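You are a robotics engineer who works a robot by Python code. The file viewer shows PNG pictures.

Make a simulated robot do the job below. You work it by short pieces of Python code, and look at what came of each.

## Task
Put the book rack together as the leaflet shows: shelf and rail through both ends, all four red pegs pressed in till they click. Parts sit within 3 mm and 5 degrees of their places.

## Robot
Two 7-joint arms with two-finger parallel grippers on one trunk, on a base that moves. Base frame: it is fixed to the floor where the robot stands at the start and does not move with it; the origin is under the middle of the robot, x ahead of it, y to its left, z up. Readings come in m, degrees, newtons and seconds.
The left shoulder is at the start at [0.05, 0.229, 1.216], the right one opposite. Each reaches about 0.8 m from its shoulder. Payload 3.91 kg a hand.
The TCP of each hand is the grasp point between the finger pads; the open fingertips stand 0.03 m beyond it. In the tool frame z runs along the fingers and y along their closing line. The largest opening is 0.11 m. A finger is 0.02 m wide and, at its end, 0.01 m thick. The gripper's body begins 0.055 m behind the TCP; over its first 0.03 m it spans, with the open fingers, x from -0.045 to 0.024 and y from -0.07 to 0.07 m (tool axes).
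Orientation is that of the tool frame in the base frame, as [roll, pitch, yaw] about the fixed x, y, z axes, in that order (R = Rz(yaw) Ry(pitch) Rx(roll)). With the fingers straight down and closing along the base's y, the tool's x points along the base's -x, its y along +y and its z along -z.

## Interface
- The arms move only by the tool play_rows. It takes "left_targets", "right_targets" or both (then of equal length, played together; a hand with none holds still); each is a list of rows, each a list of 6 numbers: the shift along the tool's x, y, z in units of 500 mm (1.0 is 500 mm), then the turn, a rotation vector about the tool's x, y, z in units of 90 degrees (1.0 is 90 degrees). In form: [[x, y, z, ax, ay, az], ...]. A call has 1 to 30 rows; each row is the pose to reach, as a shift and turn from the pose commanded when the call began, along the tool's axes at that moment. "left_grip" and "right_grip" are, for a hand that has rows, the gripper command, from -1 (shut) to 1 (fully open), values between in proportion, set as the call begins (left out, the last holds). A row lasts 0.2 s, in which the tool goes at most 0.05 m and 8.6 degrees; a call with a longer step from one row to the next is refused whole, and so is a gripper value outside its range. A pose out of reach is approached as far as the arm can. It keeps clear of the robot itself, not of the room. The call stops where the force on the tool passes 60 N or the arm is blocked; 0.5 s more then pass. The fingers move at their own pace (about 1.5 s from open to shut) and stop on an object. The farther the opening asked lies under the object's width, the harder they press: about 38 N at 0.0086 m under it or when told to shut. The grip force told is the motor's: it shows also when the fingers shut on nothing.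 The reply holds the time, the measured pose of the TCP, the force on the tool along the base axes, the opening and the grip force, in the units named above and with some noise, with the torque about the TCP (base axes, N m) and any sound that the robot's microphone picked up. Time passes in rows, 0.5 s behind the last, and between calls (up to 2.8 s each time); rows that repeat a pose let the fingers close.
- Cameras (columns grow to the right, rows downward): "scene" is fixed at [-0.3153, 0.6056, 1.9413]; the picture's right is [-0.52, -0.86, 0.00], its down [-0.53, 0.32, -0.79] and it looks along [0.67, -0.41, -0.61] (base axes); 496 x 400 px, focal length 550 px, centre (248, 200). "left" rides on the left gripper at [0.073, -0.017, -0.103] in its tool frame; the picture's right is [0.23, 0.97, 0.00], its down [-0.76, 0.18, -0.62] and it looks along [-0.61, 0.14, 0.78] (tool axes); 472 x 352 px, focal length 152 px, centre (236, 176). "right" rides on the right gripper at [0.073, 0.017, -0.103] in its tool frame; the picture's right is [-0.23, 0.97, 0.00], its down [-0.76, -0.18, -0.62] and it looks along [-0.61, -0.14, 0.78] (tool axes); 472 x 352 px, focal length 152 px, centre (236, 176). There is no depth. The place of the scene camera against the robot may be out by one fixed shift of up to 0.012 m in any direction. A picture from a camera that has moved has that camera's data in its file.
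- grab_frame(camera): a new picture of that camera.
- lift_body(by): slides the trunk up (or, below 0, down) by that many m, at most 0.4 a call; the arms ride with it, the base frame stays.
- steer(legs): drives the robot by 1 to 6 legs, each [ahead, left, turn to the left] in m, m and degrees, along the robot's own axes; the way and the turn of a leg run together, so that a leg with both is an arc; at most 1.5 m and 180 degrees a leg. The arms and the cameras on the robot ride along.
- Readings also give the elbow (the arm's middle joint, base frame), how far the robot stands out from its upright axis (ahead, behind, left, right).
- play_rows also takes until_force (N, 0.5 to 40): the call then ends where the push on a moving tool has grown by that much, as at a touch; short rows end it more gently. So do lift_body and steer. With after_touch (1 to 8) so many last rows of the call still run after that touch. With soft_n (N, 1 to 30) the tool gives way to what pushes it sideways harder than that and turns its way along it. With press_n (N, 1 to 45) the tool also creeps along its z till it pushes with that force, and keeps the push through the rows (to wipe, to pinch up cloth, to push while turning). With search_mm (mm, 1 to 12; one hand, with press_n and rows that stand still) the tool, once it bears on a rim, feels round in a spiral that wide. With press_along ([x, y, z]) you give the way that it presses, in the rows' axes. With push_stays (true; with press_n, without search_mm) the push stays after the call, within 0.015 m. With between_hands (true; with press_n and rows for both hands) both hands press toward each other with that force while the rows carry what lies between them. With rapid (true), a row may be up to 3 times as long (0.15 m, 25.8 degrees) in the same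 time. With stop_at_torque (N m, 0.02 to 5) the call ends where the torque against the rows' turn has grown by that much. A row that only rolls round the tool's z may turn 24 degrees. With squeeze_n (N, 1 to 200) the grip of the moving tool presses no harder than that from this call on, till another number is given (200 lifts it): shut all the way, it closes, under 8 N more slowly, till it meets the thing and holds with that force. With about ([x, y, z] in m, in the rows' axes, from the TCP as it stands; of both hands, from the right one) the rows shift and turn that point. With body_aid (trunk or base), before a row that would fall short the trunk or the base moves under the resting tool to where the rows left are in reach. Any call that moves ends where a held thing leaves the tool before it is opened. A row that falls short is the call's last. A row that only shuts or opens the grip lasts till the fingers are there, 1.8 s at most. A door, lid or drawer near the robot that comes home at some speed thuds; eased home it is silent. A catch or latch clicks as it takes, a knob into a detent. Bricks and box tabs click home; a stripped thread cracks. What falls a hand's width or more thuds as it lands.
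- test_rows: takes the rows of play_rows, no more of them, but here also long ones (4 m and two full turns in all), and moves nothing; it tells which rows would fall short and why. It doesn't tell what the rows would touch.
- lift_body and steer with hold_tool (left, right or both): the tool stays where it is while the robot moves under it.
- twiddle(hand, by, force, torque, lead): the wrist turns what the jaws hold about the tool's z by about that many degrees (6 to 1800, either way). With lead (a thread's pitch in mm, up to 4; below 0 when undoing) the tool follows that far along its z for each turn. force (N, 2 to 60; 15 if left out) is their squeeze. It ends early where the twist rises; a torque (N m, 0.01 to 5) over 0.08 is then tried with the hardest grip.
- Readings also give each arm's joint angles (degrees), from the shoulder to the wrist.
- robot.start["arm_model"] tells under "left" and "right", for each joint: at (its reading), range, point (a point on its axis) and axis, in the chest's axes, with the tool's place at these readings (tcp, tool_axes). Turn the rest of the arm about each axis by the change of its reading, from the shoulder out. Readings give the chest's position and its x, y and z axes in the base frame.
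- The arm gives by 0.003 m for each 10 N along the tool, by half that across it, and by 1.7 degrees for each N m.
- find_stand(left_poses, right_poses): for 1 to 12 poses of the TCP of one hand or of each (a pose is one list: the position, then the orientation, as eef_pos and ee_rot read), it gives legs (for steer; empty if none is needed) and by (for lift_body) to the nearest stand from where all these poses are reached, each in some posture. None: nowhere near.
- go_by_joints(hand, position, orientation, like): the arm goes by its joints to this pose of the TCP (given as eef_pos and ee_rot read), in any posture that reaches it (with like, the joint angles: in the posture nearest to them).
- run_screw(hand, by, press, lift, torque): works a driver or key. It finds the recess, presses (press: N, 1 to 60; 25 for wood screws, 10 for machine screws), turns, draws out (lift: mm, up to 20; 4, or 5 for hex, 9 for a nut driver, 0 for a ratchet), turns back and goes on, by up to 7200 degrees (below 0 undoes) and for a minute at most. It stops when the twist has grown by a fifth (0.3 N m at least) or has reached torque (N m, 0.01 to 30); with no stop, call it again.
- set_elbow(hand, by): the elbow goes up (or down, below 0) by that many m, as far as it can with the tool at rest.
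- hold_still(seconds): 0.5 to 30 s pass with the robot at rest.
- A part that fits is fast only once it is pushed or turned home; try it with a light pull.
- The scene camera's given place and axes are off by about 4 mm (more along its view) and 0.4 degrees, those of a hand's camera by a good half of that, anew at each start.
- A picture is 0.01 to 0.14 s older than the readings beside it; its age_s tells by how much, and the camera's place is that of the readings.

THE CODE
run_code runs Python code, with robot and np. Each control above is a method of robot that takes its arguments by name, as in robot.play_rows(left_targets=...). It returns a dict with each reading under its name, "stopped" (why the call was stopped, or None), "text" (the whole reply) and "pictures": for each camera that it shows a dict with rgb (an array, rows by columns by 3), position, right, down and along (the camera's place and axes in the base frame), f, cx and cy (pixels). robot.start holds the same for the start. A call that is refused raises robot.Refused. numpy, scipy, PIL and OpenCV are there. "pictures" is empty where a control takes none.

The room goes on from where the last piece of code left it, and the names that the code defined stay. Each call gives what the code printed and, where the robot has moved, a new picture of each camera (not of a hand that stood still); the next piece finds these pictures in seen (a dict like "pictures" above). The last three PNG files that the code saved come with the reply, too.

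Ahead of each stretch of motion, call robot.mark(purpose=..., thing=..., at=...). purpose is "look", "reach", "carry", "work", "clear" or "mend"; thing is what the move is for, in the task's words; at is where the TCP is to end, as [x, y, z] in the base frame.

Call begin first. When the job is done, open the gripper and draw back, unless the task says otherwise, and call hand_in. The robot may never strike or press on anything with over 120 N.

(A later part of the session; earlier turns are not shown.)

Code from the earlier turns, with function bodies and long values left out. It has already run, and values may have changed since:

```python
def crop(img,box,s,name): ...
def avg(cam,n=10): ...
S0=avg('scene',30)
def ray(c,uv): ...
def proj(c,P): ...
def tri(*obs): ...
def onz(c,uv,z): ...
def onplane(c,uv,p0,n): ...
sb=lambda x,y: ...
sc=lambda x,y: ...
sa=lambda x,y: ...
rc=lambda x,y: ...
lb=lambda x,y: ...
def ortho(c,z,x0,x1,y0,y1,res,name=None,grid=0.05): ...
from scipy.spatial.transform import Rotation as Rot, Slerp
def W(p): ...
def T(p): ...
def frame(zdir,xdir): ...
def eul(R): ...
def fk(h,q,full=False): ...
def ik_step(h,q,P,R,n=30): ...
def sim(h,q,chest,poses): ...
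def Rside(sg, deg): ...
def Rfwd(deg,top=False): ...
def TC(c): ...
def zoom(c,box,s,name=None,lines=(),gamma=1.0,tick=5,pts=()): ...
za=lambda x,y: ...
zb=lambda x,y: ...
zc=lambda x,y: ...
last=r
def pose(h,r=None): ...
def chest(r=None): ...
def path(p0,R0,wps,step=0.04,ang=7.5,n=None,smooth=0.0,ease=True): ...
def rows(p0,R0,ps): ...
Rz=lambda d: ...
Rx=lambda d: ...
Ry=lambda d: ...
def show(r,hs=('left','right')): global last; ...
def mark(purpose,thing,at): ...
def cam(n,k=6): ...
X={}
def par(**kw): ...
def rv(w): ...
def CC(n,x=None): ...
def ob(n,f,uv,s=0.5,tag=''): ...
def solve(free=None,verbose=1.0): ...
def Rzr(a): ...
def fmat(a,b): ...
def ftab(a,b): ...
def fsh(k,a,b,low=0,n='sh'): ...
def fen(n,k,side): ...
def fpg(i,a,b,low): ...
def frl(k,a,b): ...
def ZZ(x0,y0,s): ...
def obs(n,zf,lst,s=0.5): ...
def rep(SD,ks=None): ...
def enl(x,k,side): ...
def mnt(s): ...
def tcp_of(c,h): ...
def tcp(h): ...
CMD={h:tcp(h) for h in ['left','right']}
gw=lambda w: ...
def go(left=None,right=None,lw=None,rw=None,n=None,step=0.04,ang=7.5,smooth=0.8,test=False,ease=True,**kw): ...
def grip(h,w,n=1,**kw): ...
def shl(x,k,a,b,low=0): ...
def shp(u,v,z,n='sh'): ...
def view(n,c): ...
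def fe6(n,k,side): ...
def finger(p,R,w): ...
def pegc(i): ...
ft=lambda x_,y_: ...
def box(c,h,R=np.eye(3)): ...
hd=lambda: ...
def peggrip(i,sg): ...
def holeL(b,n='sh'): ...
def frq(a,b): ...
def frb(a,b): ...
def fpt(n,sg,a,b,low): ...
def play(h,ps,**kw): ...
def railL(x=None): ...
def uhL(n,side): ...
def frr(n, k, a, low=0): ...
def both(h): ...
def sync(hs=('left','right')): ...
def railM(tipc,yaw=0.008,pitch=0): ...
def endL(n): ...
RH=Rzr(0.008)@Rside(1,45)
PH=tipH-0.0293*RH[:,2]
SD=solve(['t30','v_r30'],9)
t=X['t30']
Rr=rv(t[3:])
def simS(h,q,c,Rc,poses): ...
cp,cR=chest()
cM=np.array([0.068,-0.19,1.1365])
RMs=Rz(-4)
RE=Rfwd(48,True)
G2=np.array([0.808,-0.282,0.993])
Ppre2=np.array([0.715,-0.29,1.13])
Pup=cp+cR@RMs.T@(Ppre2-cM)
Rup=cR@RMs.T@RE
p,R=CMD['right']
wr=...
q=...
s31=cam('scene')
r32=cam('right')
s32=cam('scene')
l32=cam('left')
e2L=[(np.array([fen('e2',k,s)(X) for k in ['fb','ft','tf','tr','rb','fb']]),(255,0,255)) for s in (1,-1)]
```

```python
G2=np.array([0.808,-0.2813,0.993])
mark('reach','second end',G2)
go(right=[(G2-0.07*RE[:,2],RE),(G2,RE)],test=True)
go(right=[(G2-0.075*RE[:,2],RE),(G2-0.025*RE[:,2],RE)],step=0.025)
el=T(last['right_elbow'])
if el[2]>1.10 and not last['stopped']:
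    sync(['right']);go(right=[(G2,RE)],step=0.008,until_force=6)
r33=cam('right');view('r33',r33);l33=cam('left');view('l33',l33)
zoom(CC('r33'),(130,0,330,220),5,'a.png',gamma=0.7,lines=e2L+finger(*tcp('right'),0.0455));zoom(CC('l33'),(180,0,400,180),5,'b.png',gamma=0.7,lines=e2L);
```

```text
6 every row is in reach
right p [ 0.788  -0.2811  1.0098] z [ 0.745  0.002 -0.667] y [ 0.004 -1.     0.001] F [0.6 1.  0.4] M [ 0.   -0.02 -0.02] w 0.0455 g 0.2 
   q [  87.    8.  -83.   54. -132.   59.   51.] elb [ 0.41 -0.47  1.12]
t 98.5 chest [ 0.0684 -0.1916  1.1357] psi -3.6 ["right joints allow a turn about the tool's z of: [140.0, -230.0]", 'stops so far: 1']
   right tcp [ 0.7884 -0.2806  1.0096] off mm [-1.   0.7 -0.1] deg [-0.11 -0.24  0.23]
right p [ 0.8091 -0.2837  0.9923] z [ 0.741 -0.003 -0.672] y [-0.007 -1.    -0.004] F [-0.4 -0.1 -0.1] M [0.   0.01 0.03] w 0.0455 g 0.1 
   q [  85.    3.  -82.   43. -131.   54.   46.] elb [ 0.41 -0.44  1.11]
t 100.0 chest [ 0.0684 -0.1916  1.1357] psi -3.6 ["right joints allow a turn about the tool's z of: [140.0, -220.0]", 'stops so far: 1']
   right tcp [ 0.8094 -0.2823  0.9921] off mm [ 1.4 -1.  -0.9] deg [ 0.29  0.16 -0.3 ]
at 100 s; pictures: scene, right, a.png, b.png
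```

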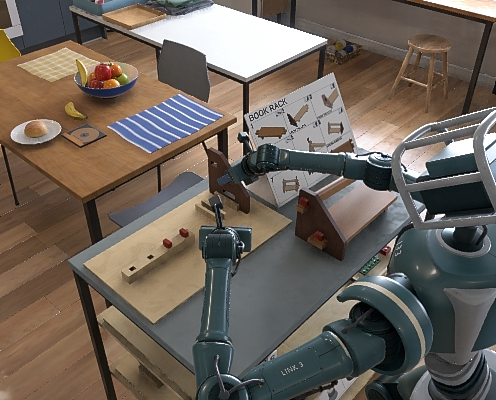

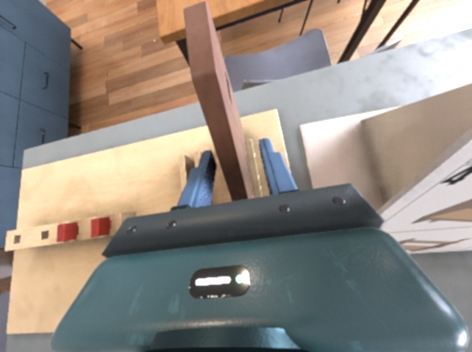

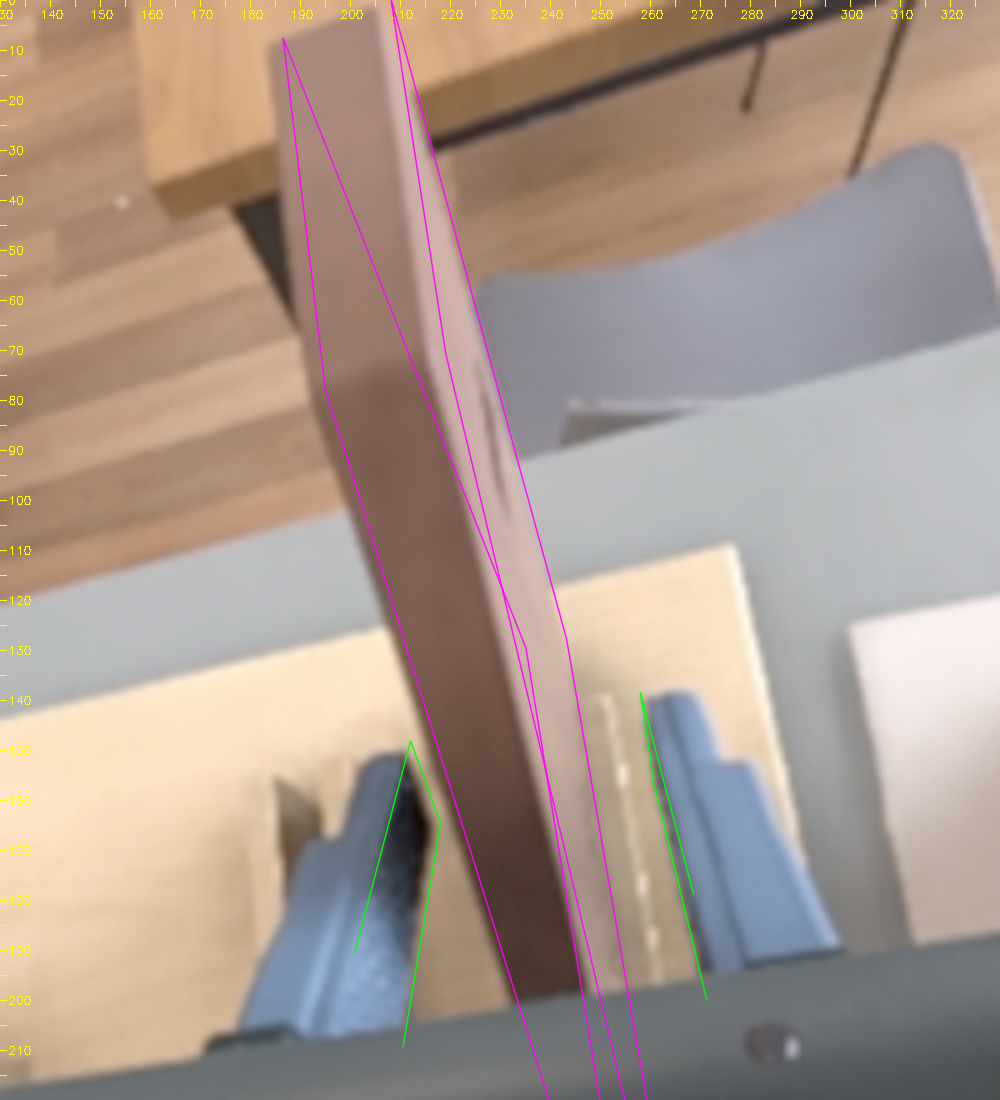

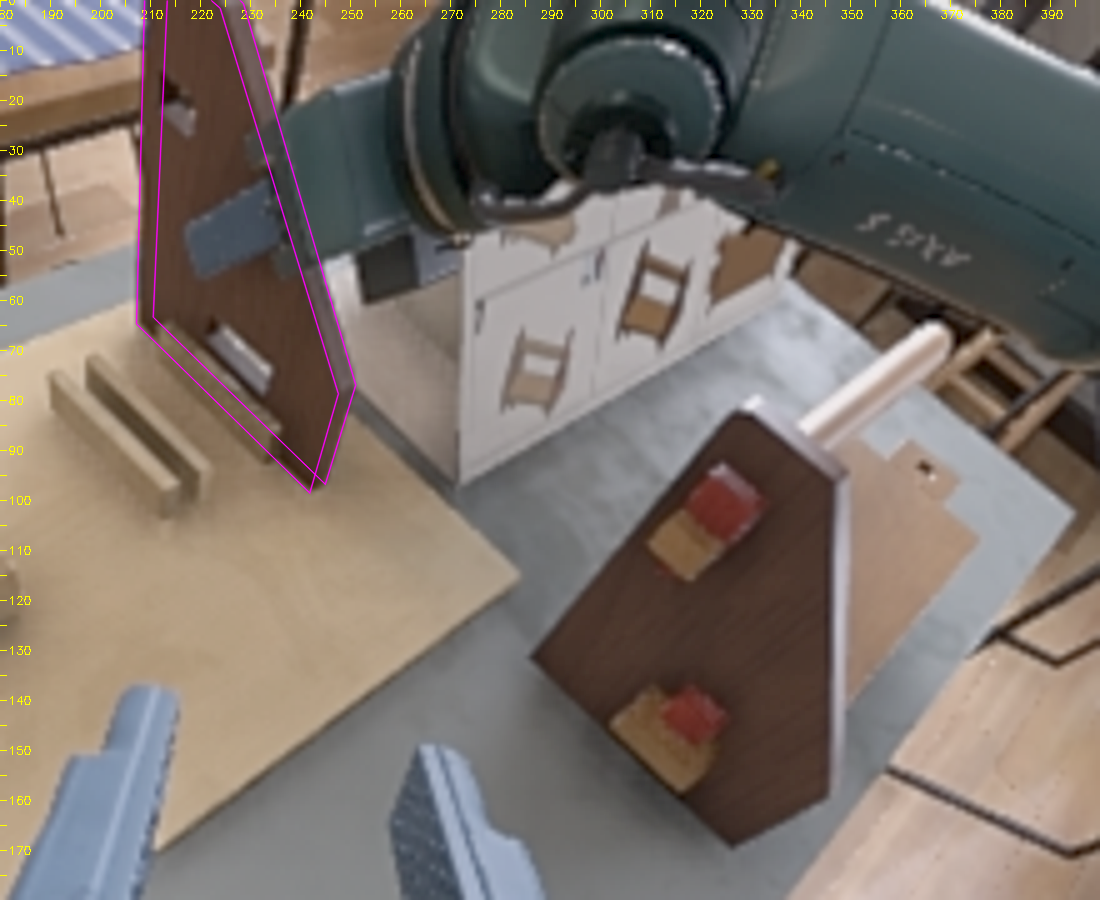

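```python
sync(['right']);p,R=CMD['right']
go(right=[(p+[0,0.0016,0],Rz(0.25)@Rx(-0.25)@R)],n=1)
grip('right',0)
r34=cam('right');view('r34',r34);sync(['right']);p,R=CMD['right']
slot=np.r_[X['e2'][0]+X['so'],p[1],X['zt']+X['mt']+X['sld'][1]]
E2t=R.T@(slot-p);E2t[1]=0;print(p,E2t,np.degrees(Rot.from_matrix(R@RE.T).as_rotvec()))
assert 0.011<last['right_width']<0.016
Rf2=Rzr(X['sh3'][2])@RE
Ppre=shp(0,-0.1912-0.007-0.012,0.0364+0.0015,'sh3')-Rf2@E2t;print(Ppre)
mark('carry','second end',Ppre)
go(right=[(p+[0,0,0.028],R)],step=0.012)
wr=[(p+[-0.005,0,0.06],R),([0.70,-0.282,1.165],RE),([0.56,-0.5,1.155],Rf2),(Ppre+[0.01,-0.02,0.155],Rf2),(Ppre+[0,-0.015,0.09],Rf2)]
go(right=wr,test=True)
c=CC('r22');o,d=ray(c,ZZ(280,85,10)(130,168));t=X['t22']
dd=d[[0,2]]/np.linalg.norm(d[[0,2]]);n=np.array([-dd[1],dd[0]])
zc0=(o[[0,2]]@n-0.012-n[0]*t[0])/n[1];print('rail height',zc0+0.012-(t[2]-0.0064))
```

```text
right p [ 0.8089 -0.2808  0.9928] z [ 0.743 -0.001 -0.669] y [-0.005 -1.    -0.004] F [0.4 0.4 1.7] M [-0.01  0.    0.01] w 0.0455 g 0.0 
   q [  86.    3.  -82.   43. -131.   54.   46.] elb [ 0.41 -0.44  1.12]
t 100.6 chest [ 0.0684 -0.1917  1.1357] psi -3.6 ["right joints allow a turn about the tool's z of: [140.0, -220.0]", 'stops so far: 1']
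   right tcp [ 0.8093 -0.2797  0.9925] off mm [0.1 1.7 0.3] deg [ 0.26 -0.05 -0.1 ]
right p [ 0.8092 -0.2805  0.9927] z [ 0.737  0.002 -0.676] y [ 0.007 -1.     0.004] F [ 0.3 -1.3  0.4] M [-0.01 -0.01 -0.07] w 0.0135 g 37.7 
   q [  86.    3.  -82.   42. -130.   54.   45.] elb [ 0.41 -0.44  1.12]
t 101.8 chest [ 0.0684 -0.1917  1.1357] psi -3.6 ["right joints allow a turn about the tool's z of: [140.0, -220.0]", 'stops so far: 1']
[ 0.8088 -0.2807  0.9926] [-0.0478  0.      0.0503] [-0.223   0.4878  0.2717]
[ 0.489  -0.6843  0.9867]
right p [ 0.8094 -0.2826  1.0201] z [ 0.737  0.002 -0.676] y [ 0.004 -1.     0.002] F [ 0.8  0.4 -2.4] M [ 0.03  0.04 -0.01] w 0.0135 g 38.1 
   q [  88.    3.  -81.   42. -128.   57.   43.] elb [ 0.42 -0.44  1.13]
t 103.0 chest [ 0.0686 -0.1916  1.1357] psi -3.6 ["right joints allow a turn about the tool's z of: [140.0, -220.0]", 'stops so far: 1']
   right tcp [ 0.8087 -0.2814  1.021 ] off mm [-0.2 -0.8  0.4] deg [0.1  0.11 0.02]
20 every row is in reach
rail height 0.030390978618694664
at 103 s; pictures: scene, right
```

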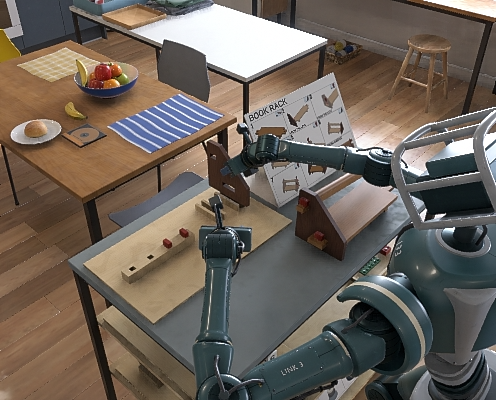

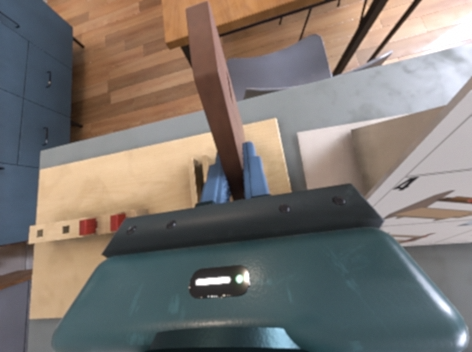

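```python
Rf2=Rzr(X['sh3'][2])@Ry(0.4)@RE
Ppre=shp(0,-0.1912-0.007-0.012,0.0364+0.002,'sh3')-Rf2@E2t
wr=[(p+[-0.005,0,0.06],R),([0.70,-0.282,1.165],Rf2),([0.56,-0.5,1.155],Rf2),(Ppre+[0.01,-0.02,0.155],Rf2),(Ppre+[0,-0.015,0.10],Rf2)]
go(right=wr,step=0.035)
assert not last['stopped']
sync()
piv=np.array([0.553,-0.3245,0.9905]);Ry_=Rzr(0.009)
def railgrip(droop,up=0.0):
    Rd=Ry_@Rx(droop);Rt=Rd@Rside(1,49)
    tip=piv+[0,-0.0035*droop/5.7,0]+Rd@[0,-0.180,0.0135+up]
    return tip-0.0293*Rt[:,2],Rt
PH,RH=railgrip(5.7,0.03);print(PH)
pl,Rl=CMD['left']
wl=[([0.553,-0.25,1.115],RH),([0.554,-0.42,1.10],RH),(PH,RH)]
go(left=wl+[railgrip(5.7),railgrip(0)],test=True)
mark('reach','rail',railgrip(5.7)[0])
go(left=wl,right=[(Ppre+[0,-0.004,0.02],Rf2),(Ppre,Rf2)],step=0.038)
l35=cam('left');view('l35',l35);r35=cam('right');view('r35',r35);s35=cam('scene');view('s35',s35)
def railD(droop):
    Rd=Ry_@Rx(droop);o=piv+[0,-0.0035*droop/5.7,0]
    return box(o+Rd@[0,-0.15,0.0064],np.array([.012,.1912,.0064]),Rd)+box(o+Rd@[0,-0.15,0.009],np.array([.012,.15,.009]),Rd)
zoom(CC('l35'),(190,0,380,210),5,'a.png',gamma=0.7,lines=railD(5.7));zoom(CC('l35'),(215,0,355,110),8,'b.png',gamma=0.7);
```

```text
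right p [ 0.4856 -0.6998  1.0837] z [ 0.742  0.004 -0.67 ] y [ 0.002 -1.    -0.004] F [ 0.   0.1 -1.5] M [-0.01  0.04  0.02] w 0.0135 g 37.8 
   q [ 87.  99. -73. 112. -93.  56.  11.] elb [ 0.05 -0.73  1.15]
t 107.7 chest [ 0.0686 -0.1911  1.1355] psi -3.6 ["right joints allow a turn about the tool's z of: [160.0, -180.0]", 'stops so far: 1']
   right tcp [ 0.4863 -0.6992  1.0837] off mm [-3.2  0.1 -3.6] deg [ 0.14 -0.23 -0.2 ]
[ 0.5545 -0.4913  1.0372]
16 every row is in reach
left p [ 0.5555 -0.4915  1.0361] z [ 0.004 -0.688 -0.725] y [-1.    -0.008  0.001] F [-0.1  0.  -0.4] M [ 0.01 -0.01 -0.02] w 0.046 g 0.0 
   q [ 89. -18. -78.  45. -80.  58. -28.] elb [ 0.42 -0.1   1.14]
right p [ 0.4896 -0.6823  0.9884] z [ 0.74   0.011 -0.673] y [ 0.013 -1.    -0.002] F [ 0.1  0.3 -1.8] M [-0.01  0.01 -0.02] w 0.0135 g 37.6 
   q [  78.   99.  -83.  115. -104.   38.   19.] elb [ 0.05 -0.73  1.15]
t 111.2 chest [ 0.0687 -0.1911  1.1356] psi -3.6 ["left joints allow a turn about the tool's z of: [140.0, -200.0]", "right joints allow a turn about the tool's z of: [150.0, -190.0]", 'stops so far: 1']
   left tcp [ 0.5545 -0.4911  1.0372] off mm [ 0.   0.2 -0.1] deg [-0.19  0.05 -0.02]
   right tcp [ 0.4911 -0.6831  0.9878] off mm [1.6 1.3 0.5] deg [ 0.13 -0.17  0.28]
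at 111 s; pictures: scene, right, left, a.png, b.png
```

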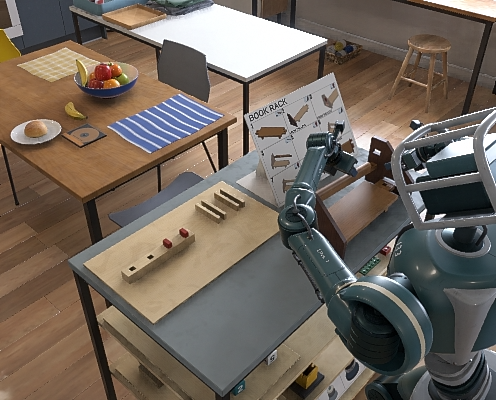

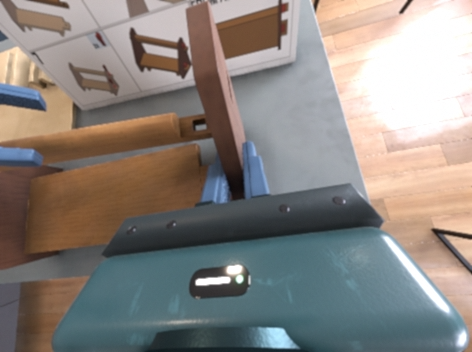

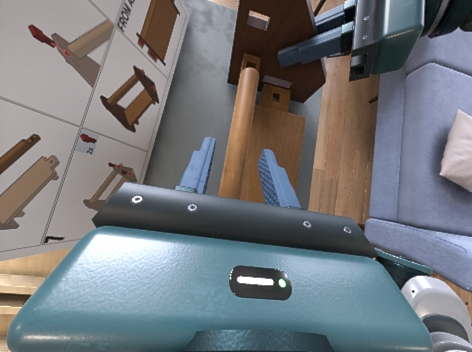

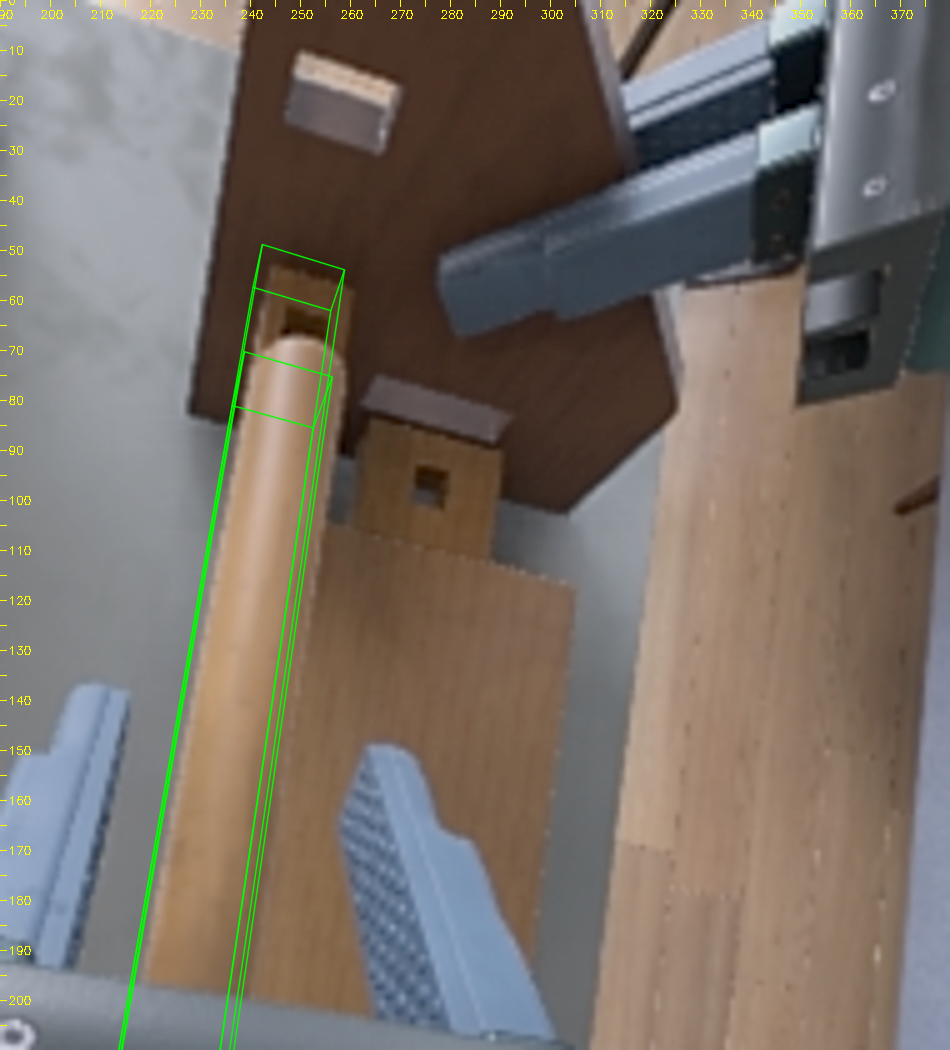

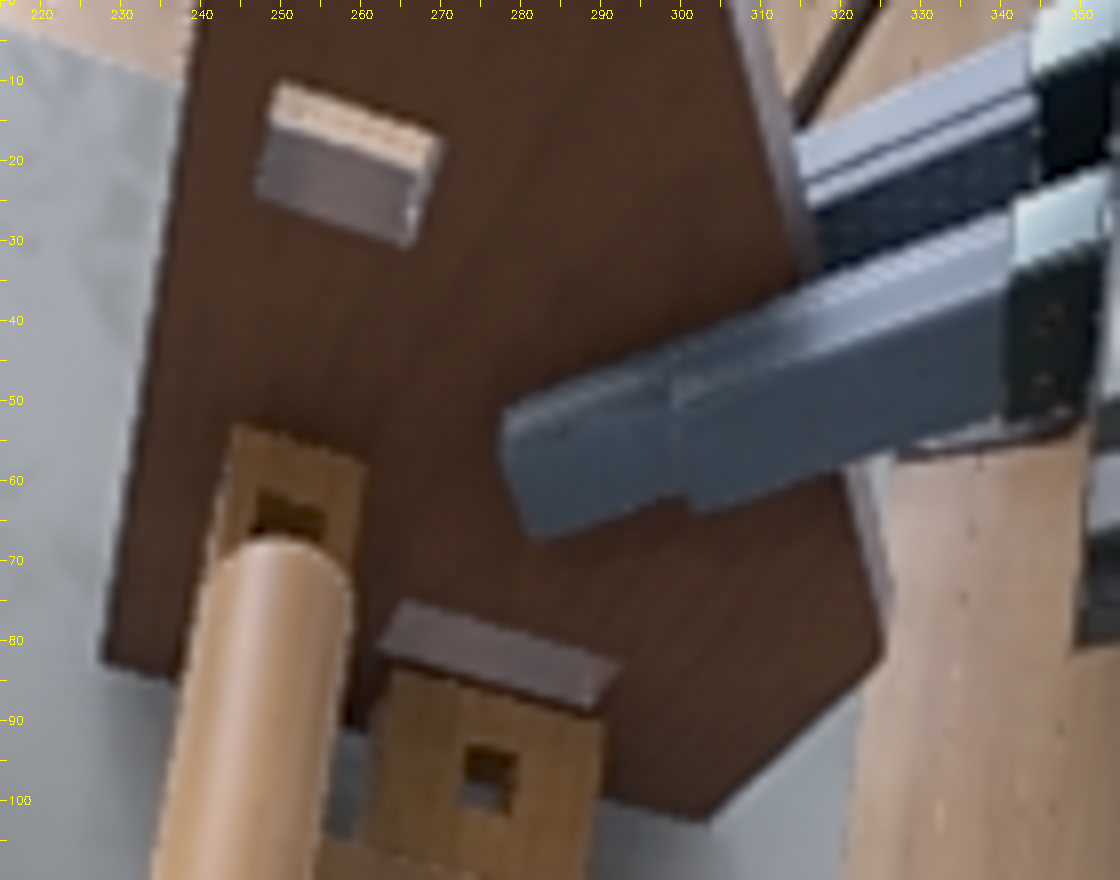

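```python
zoom(CC('r35'),(140,95,230,195),10,'a.png',gamma=0.6);zoom(CC('s35'),(335,125,405,215),11,'b.png',gamma=0.6)
par(sh4=(X['sh3'],[.001,.001,.004]),t35=([0.554,-0.667,0.960,0.11,0,0.003],[.004,.002,.008,.02,.02,.02]))
p,R=both('right');sl=p+R@E2t;print(sl)
par(b35=(np.r_[sl,0,0,0.012],[.002,.0008,.002,.005,.008,.005]))
obs('l35',ZZ(215,0,8),[(frr('t35','t',1),(234,421)),(frr('t35','t',-1),(370,466)),(frr('t35','q',(1,1)),(257,487)),(frr('t35','q',(-1,1)),(329,510)),
 (fe6('b35',('u',1,1),1),(275,77)),(fe6('b35',('u',-1,1),1),(446,138)),(fe6('b35',('u',-1,-1),1),(411,251)),(fe6('b35',('u',1,-1),1),(251,194)),
 (fe6('b35',('s',1,1),1),(401,596)),(fe6('b35',('s',-1,1),1),(624,663)),(fe6('b35',('s',-1,-1),1),(592,712)),(fe6('b35',('s',1,-1),1),(373,647)),(fe6('b35','rb',1),(99,662)),(fe6('b35','fb',1),(708,826)),
 (fsh('t',1,-1,0,'sh4'),(384,666)),(fsh('t',-1,-1,0,'sh4'),(610,727)),(fsh('h',0,-1,0,'sh4'),(488,778))],0.4)
obs('l35',ZZ(190,0,5),[(fsh('c',-1,-1,0,'sh4'),(577,583))],0.5)
SD=solve(['t35','b35','sh4','v_l35'],1.5);rep(SD)
```

```text
[ 0.4955 -0.6824  0.9188]
res 147 r6 (259, 174) [-1.8  0.8]
t35 [ 0.552  -0.6656  0.96    0.1074 -0.0046 -0.0029] +- [0.0007 0.0018 0.002  0.0186 0.0176 0.0169]
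b35 [ 0.4961 -0.6824  0.9218 -0.0012  0.0001  0.0103] +- [0.0006 0.0006 0.0008 0.0041 0.0033 0.0041]
sh4 [ 0.4927 -0.4744  0.0089] +- [0.0007 0.0006 0.0034]
at 111 s; pictures: a.png, b.png
```

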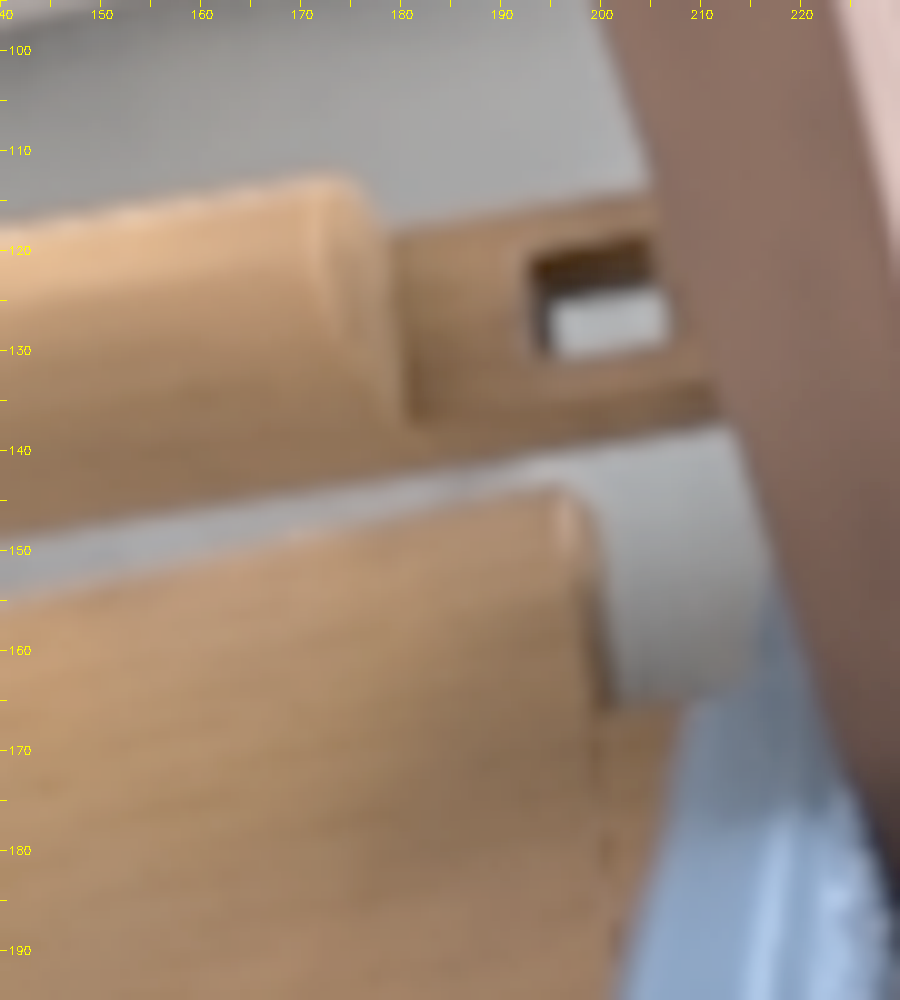

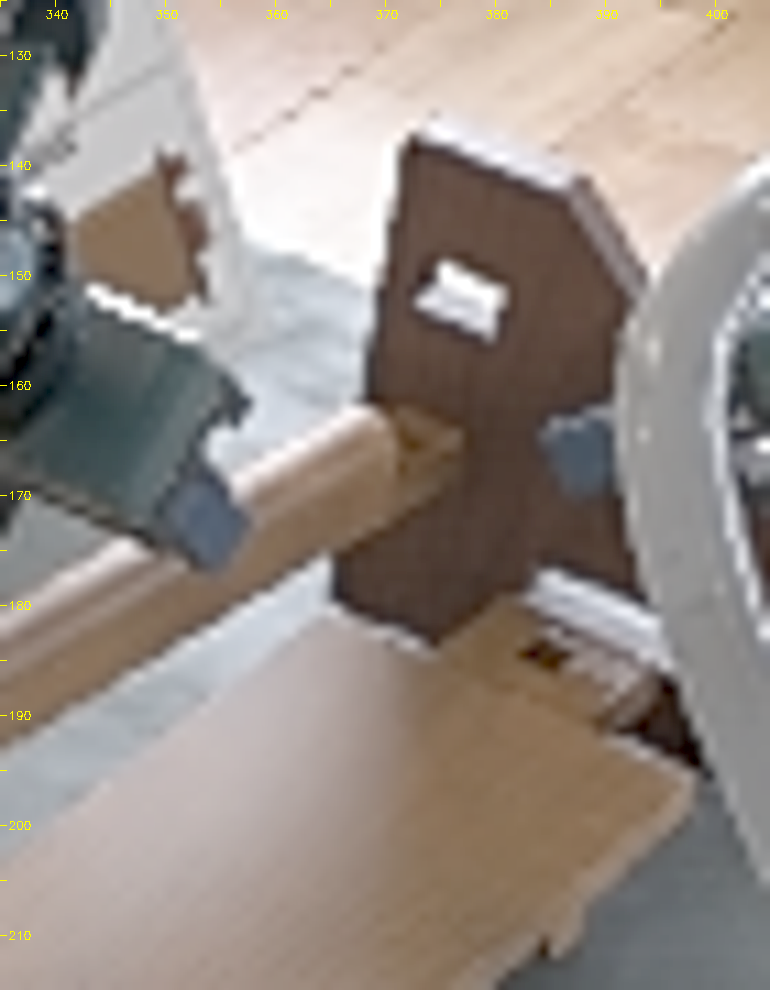

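```python
obs('s35',ZZ(335,125,11),[(fe6('b35',('u',-1,1),1),(510,287)),(fe6('b35',('u',-1,-1),1),(497,343)),(fe6('b35',('u',1,-1),1),(413,307)),(frr('t35','t',-1),(467,432)),(fsh('t',1,-1,0,'sh4'),(506,592)),(fsh('c',-1,-1,0,'sh4'),(700,780))],0.5)
obs('r35',ZZ(140,95,10),[(frr('t35','q',(1,-1)),(522,257)),(frr('t35','q',(-1,-1)),(537,368)),(frr('t35','r',1),(385,232)),(fsh('c',1,-1,0,'sh4'),(580,480)),(fsh('r',1,-1,0,'sh4'),(607,714))],0.6)
SD=solve(['t35','b35','sh4','v_l35','v_r35'],1.0);rep(SD,['t35','b35','sh4','v_l35','v_r35'])
t=X['t35'];droop=np.degrees(np.arcsin((0.9969-t[2])/0.341));yw=(t[0]-piv[0])/0.341;print(droop,yw)
assert 4.5<droop<8
Ry_=Rzr(yw);PH0,RH0=railgrip(droop)
sync(['left'])
go(left=[(PH0,RH0)],step=0.01,until_force=5)
l36=cam('left');view('l36',l36);r36=cam('right');view('r36',r36)
zoom(CC('l36'),(190,0,380,210),5,'a.png',gamma=0.7,lines=railD(droop));zoom(CC('r36'),(0,60,230,220),5,'b.png',gamma=0.7,lines=railD(droop));
```

```text
res 36 r1 (103, 503) [-1.1 -0.1]
res 147 r6 (259, 174) [-1.8  0.8]
res 152 l6 (228, 630) [-0.1  1.4]
res 155 l6 (1135, 479) [ 0.2 -1. ]
res 198 lT (651, 708) [-0.4  1.4]
res 245 r22 (835, 718) [ 1.1 -0.5]
t35 [ 0.5516 -0.6651  0.9606  0.1043 -0.0085  0.0071] +- [0.0005 0.0005 0.0006 0.0174 0.0169 0.0138]
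b35 [ 0.4954 -0.6828  0.9214  0.0001  0.0006  0.0098] +- [0.0005 0.0006 0.0007 0.004  0.0033 0.004 ]
sh4 [ 0.4924 -0.4747  0.0076] +- [0.0006 0.0005 0.0032]
v_l35 [ 0.0003  0.      0.0004 -0.0005  0.0002  0.0003] +- [0.0004 0.0004 0.0004 0.0012 0.0013 0.0014]
v_r35 [-0.0004 -0.0002 -0.0002  0.0004 -0.0007  0.    ] +- [0.0004 0.0004 0.0005 0.0014 0.0014 0.0015]
6.114339506059508 -0.004143443729351519
left p [ 0.5526 -0.4903  1.0059] z [ 0.001 -0.679 -0.734] y [-1.     0.001 -0.001] F [-0.7 -0.2 -1. ] M [-0.01  0.    0.03] w 0.046 g 0.0 
   q [ 86. -17. -80.  47. -81.  57. -28.] elb [ 0.42 -0.1   1.12]
t 112.9 chest [ 0.0687 -0.1912  1.1356] psi -3.6 ["left joints allow a turn about the tool's z of: [140.0, -200.0]", 'stops so far: 1']
   left tcp [ 0.5515 -0.4887  1.0064] off mm [-0.8  0.   0.2] deg [ 0.12 -0.    0.15]
at 113 s; pictures: scene, left, a.png, b.png
```

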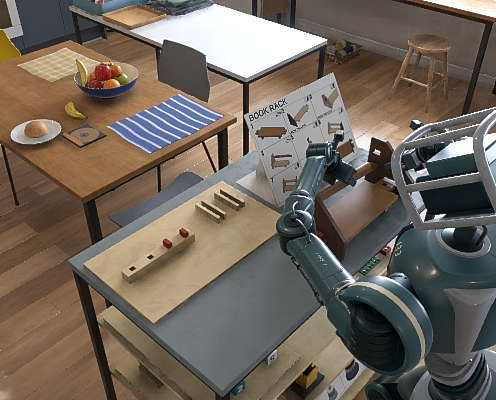

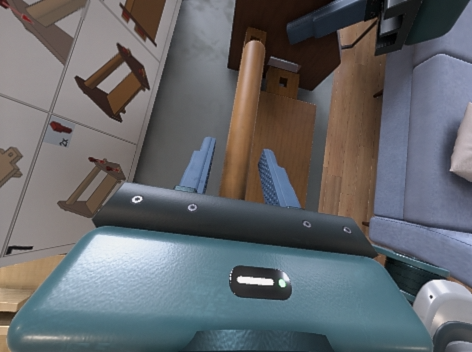

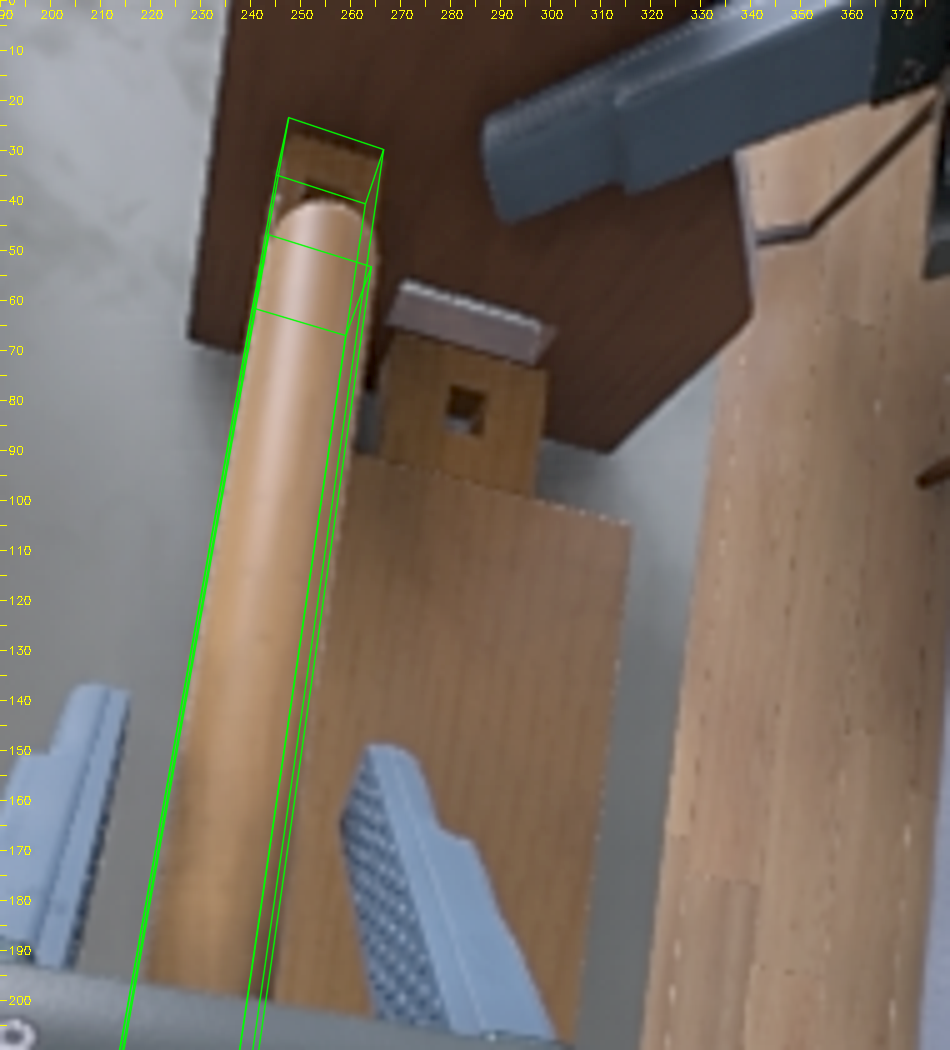

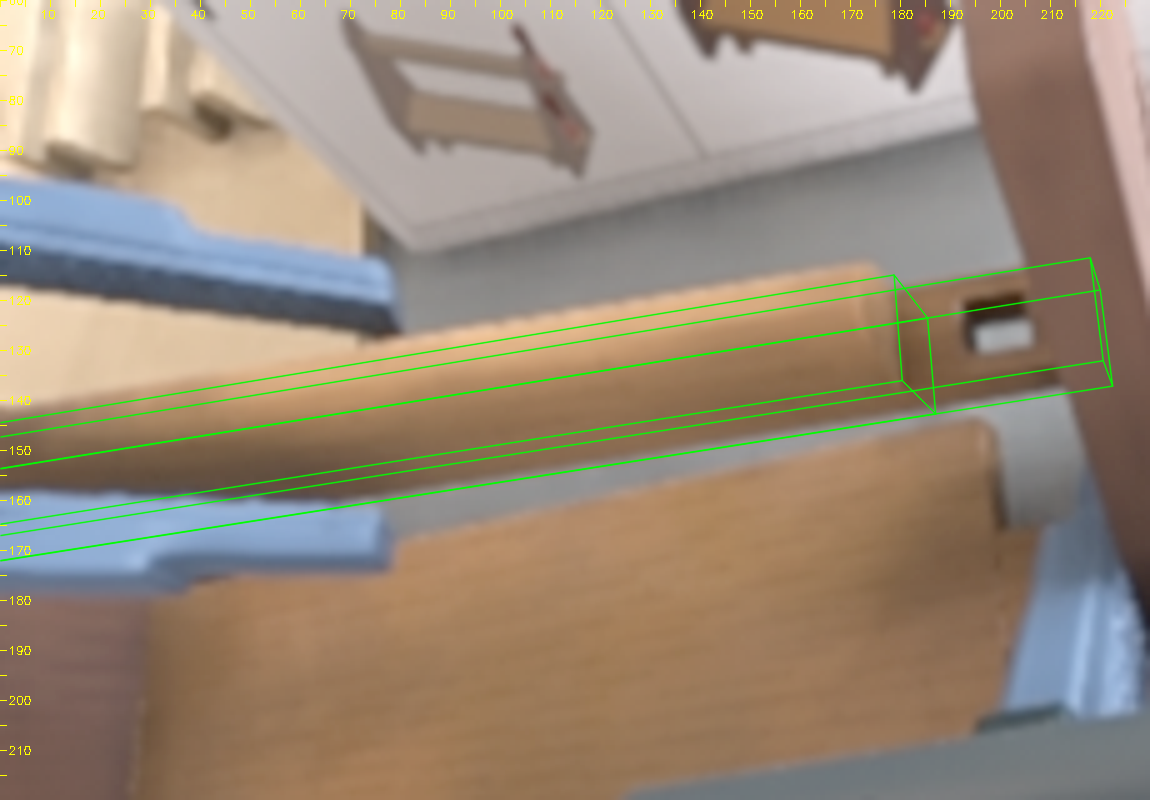

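```python
grip('left',0)
sync();p,R=CMD['left'];pr,Rr=CMD['right']
t=X['t35'];Rd0=Rzr(yw)@Rx(droop)
T2t=R.T@(t[:3]-p);T2t[1]=0;Rrel=Rd0.T@R
y0=np.arctan2(-R[1,1],-R[0,1]);print('hand yaw',y0,T2t)
Rl1=Rzr(0.008)@Rx(-(droop+0.1))@Rzr(-y0)@R
tip1=np.array([0.5548,-0.6652,0.998]);Pl1=tip1-Rl1@T2t;print(Pl1-p)
mark('work','rail',Pl1)
go(left=[(Pl1,Rl1)],right=[(pr+[-0.0014,0.004,-0.0033],Rr)],n=6,until_force=12)
l37=cam('left');view('l37',l37);r37=cam('right');view('r37',r37);s37=cam('scene');view('s37',s37)
zoom(CC('l37'),(220,0,330,125),10,'a.png',gamma=0.6);zoom(CC('r37'),(125,65,235,185),8,'b.png',gamma=0.6);zoom(CC('s37'),(335,125,405,215),11,'c.png',gamma=0.6);
```

```text
left p [ 0.5528 -0.4905  1.0062] z [ 0.002 -0.681 -0.733] y [-1.    -0.001 -0.003] F [ 0.4  0.5 -0.1] M [-0.1  -0.02  0.01] w 0.0233 g 37.9 
   q [ 86. -17. -80.  47. -81.  56. -28.] elb [ 0.42 -0.1   1.12]
t 113.7 chest [ 0.0687 -0.1911  1.1355] psi -3.6 ["left joints allow a turn about the tool's z of: [140.0, -200.0]", 'stops so far: 1']
hand yaw 0.00022893241265855552 [0.0973 0.     0.153 ]
[0.0005 0.0038 0.0182]
left p [ 0.5531 -0.485   1.025 ] z [ 0.001 -0.754 -0.657] y [-1.    -0.002  0.001] F [ 0.2 -0.6 -1.7] M [-0.11  0.01  0.  ] w 0.0233 g 37.5 
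   q [ 85. -13. -78.  53. -81.  52. -28.] elb [ 0.42 -0.07  1.11]
right p [ 0.4905 -0.6792  0.9855] z [ 0.738  0.013 -0.674] y [ 0.015 -1.    -0.002] F [-0.1 -0.2 -0.4] M [ 0.01  0.08 -0.02] w 0.0135 g 38.4 
   q [  78.   99.  -84.  116. -105.   38.   20.] elb [ 0.05 -0.73  1.15]
t 115.4 chest [ 0.0689 -0.1911  1.1356] psi -3.6 ["left joints allow a turn about the tool's z of: [140.0, -200.0]", "right joints allow a turn about the tool's z of: [150.0, -190.0]", 'stops so far: 1']
   left tcp [ 0.5534 -0.4845  1.024 ] off mm [ 0.1  1.3 -0.6] deg [ 0.14  0.1  -0.34]
   right tcp [ 0.4907 -0.6786  0.9858] off mm [0.8 1.2 1.1] deg [0.01 0.19 0.04]
at 115 s; pictures: scene, right, left, a.png, b.png, c.png
```

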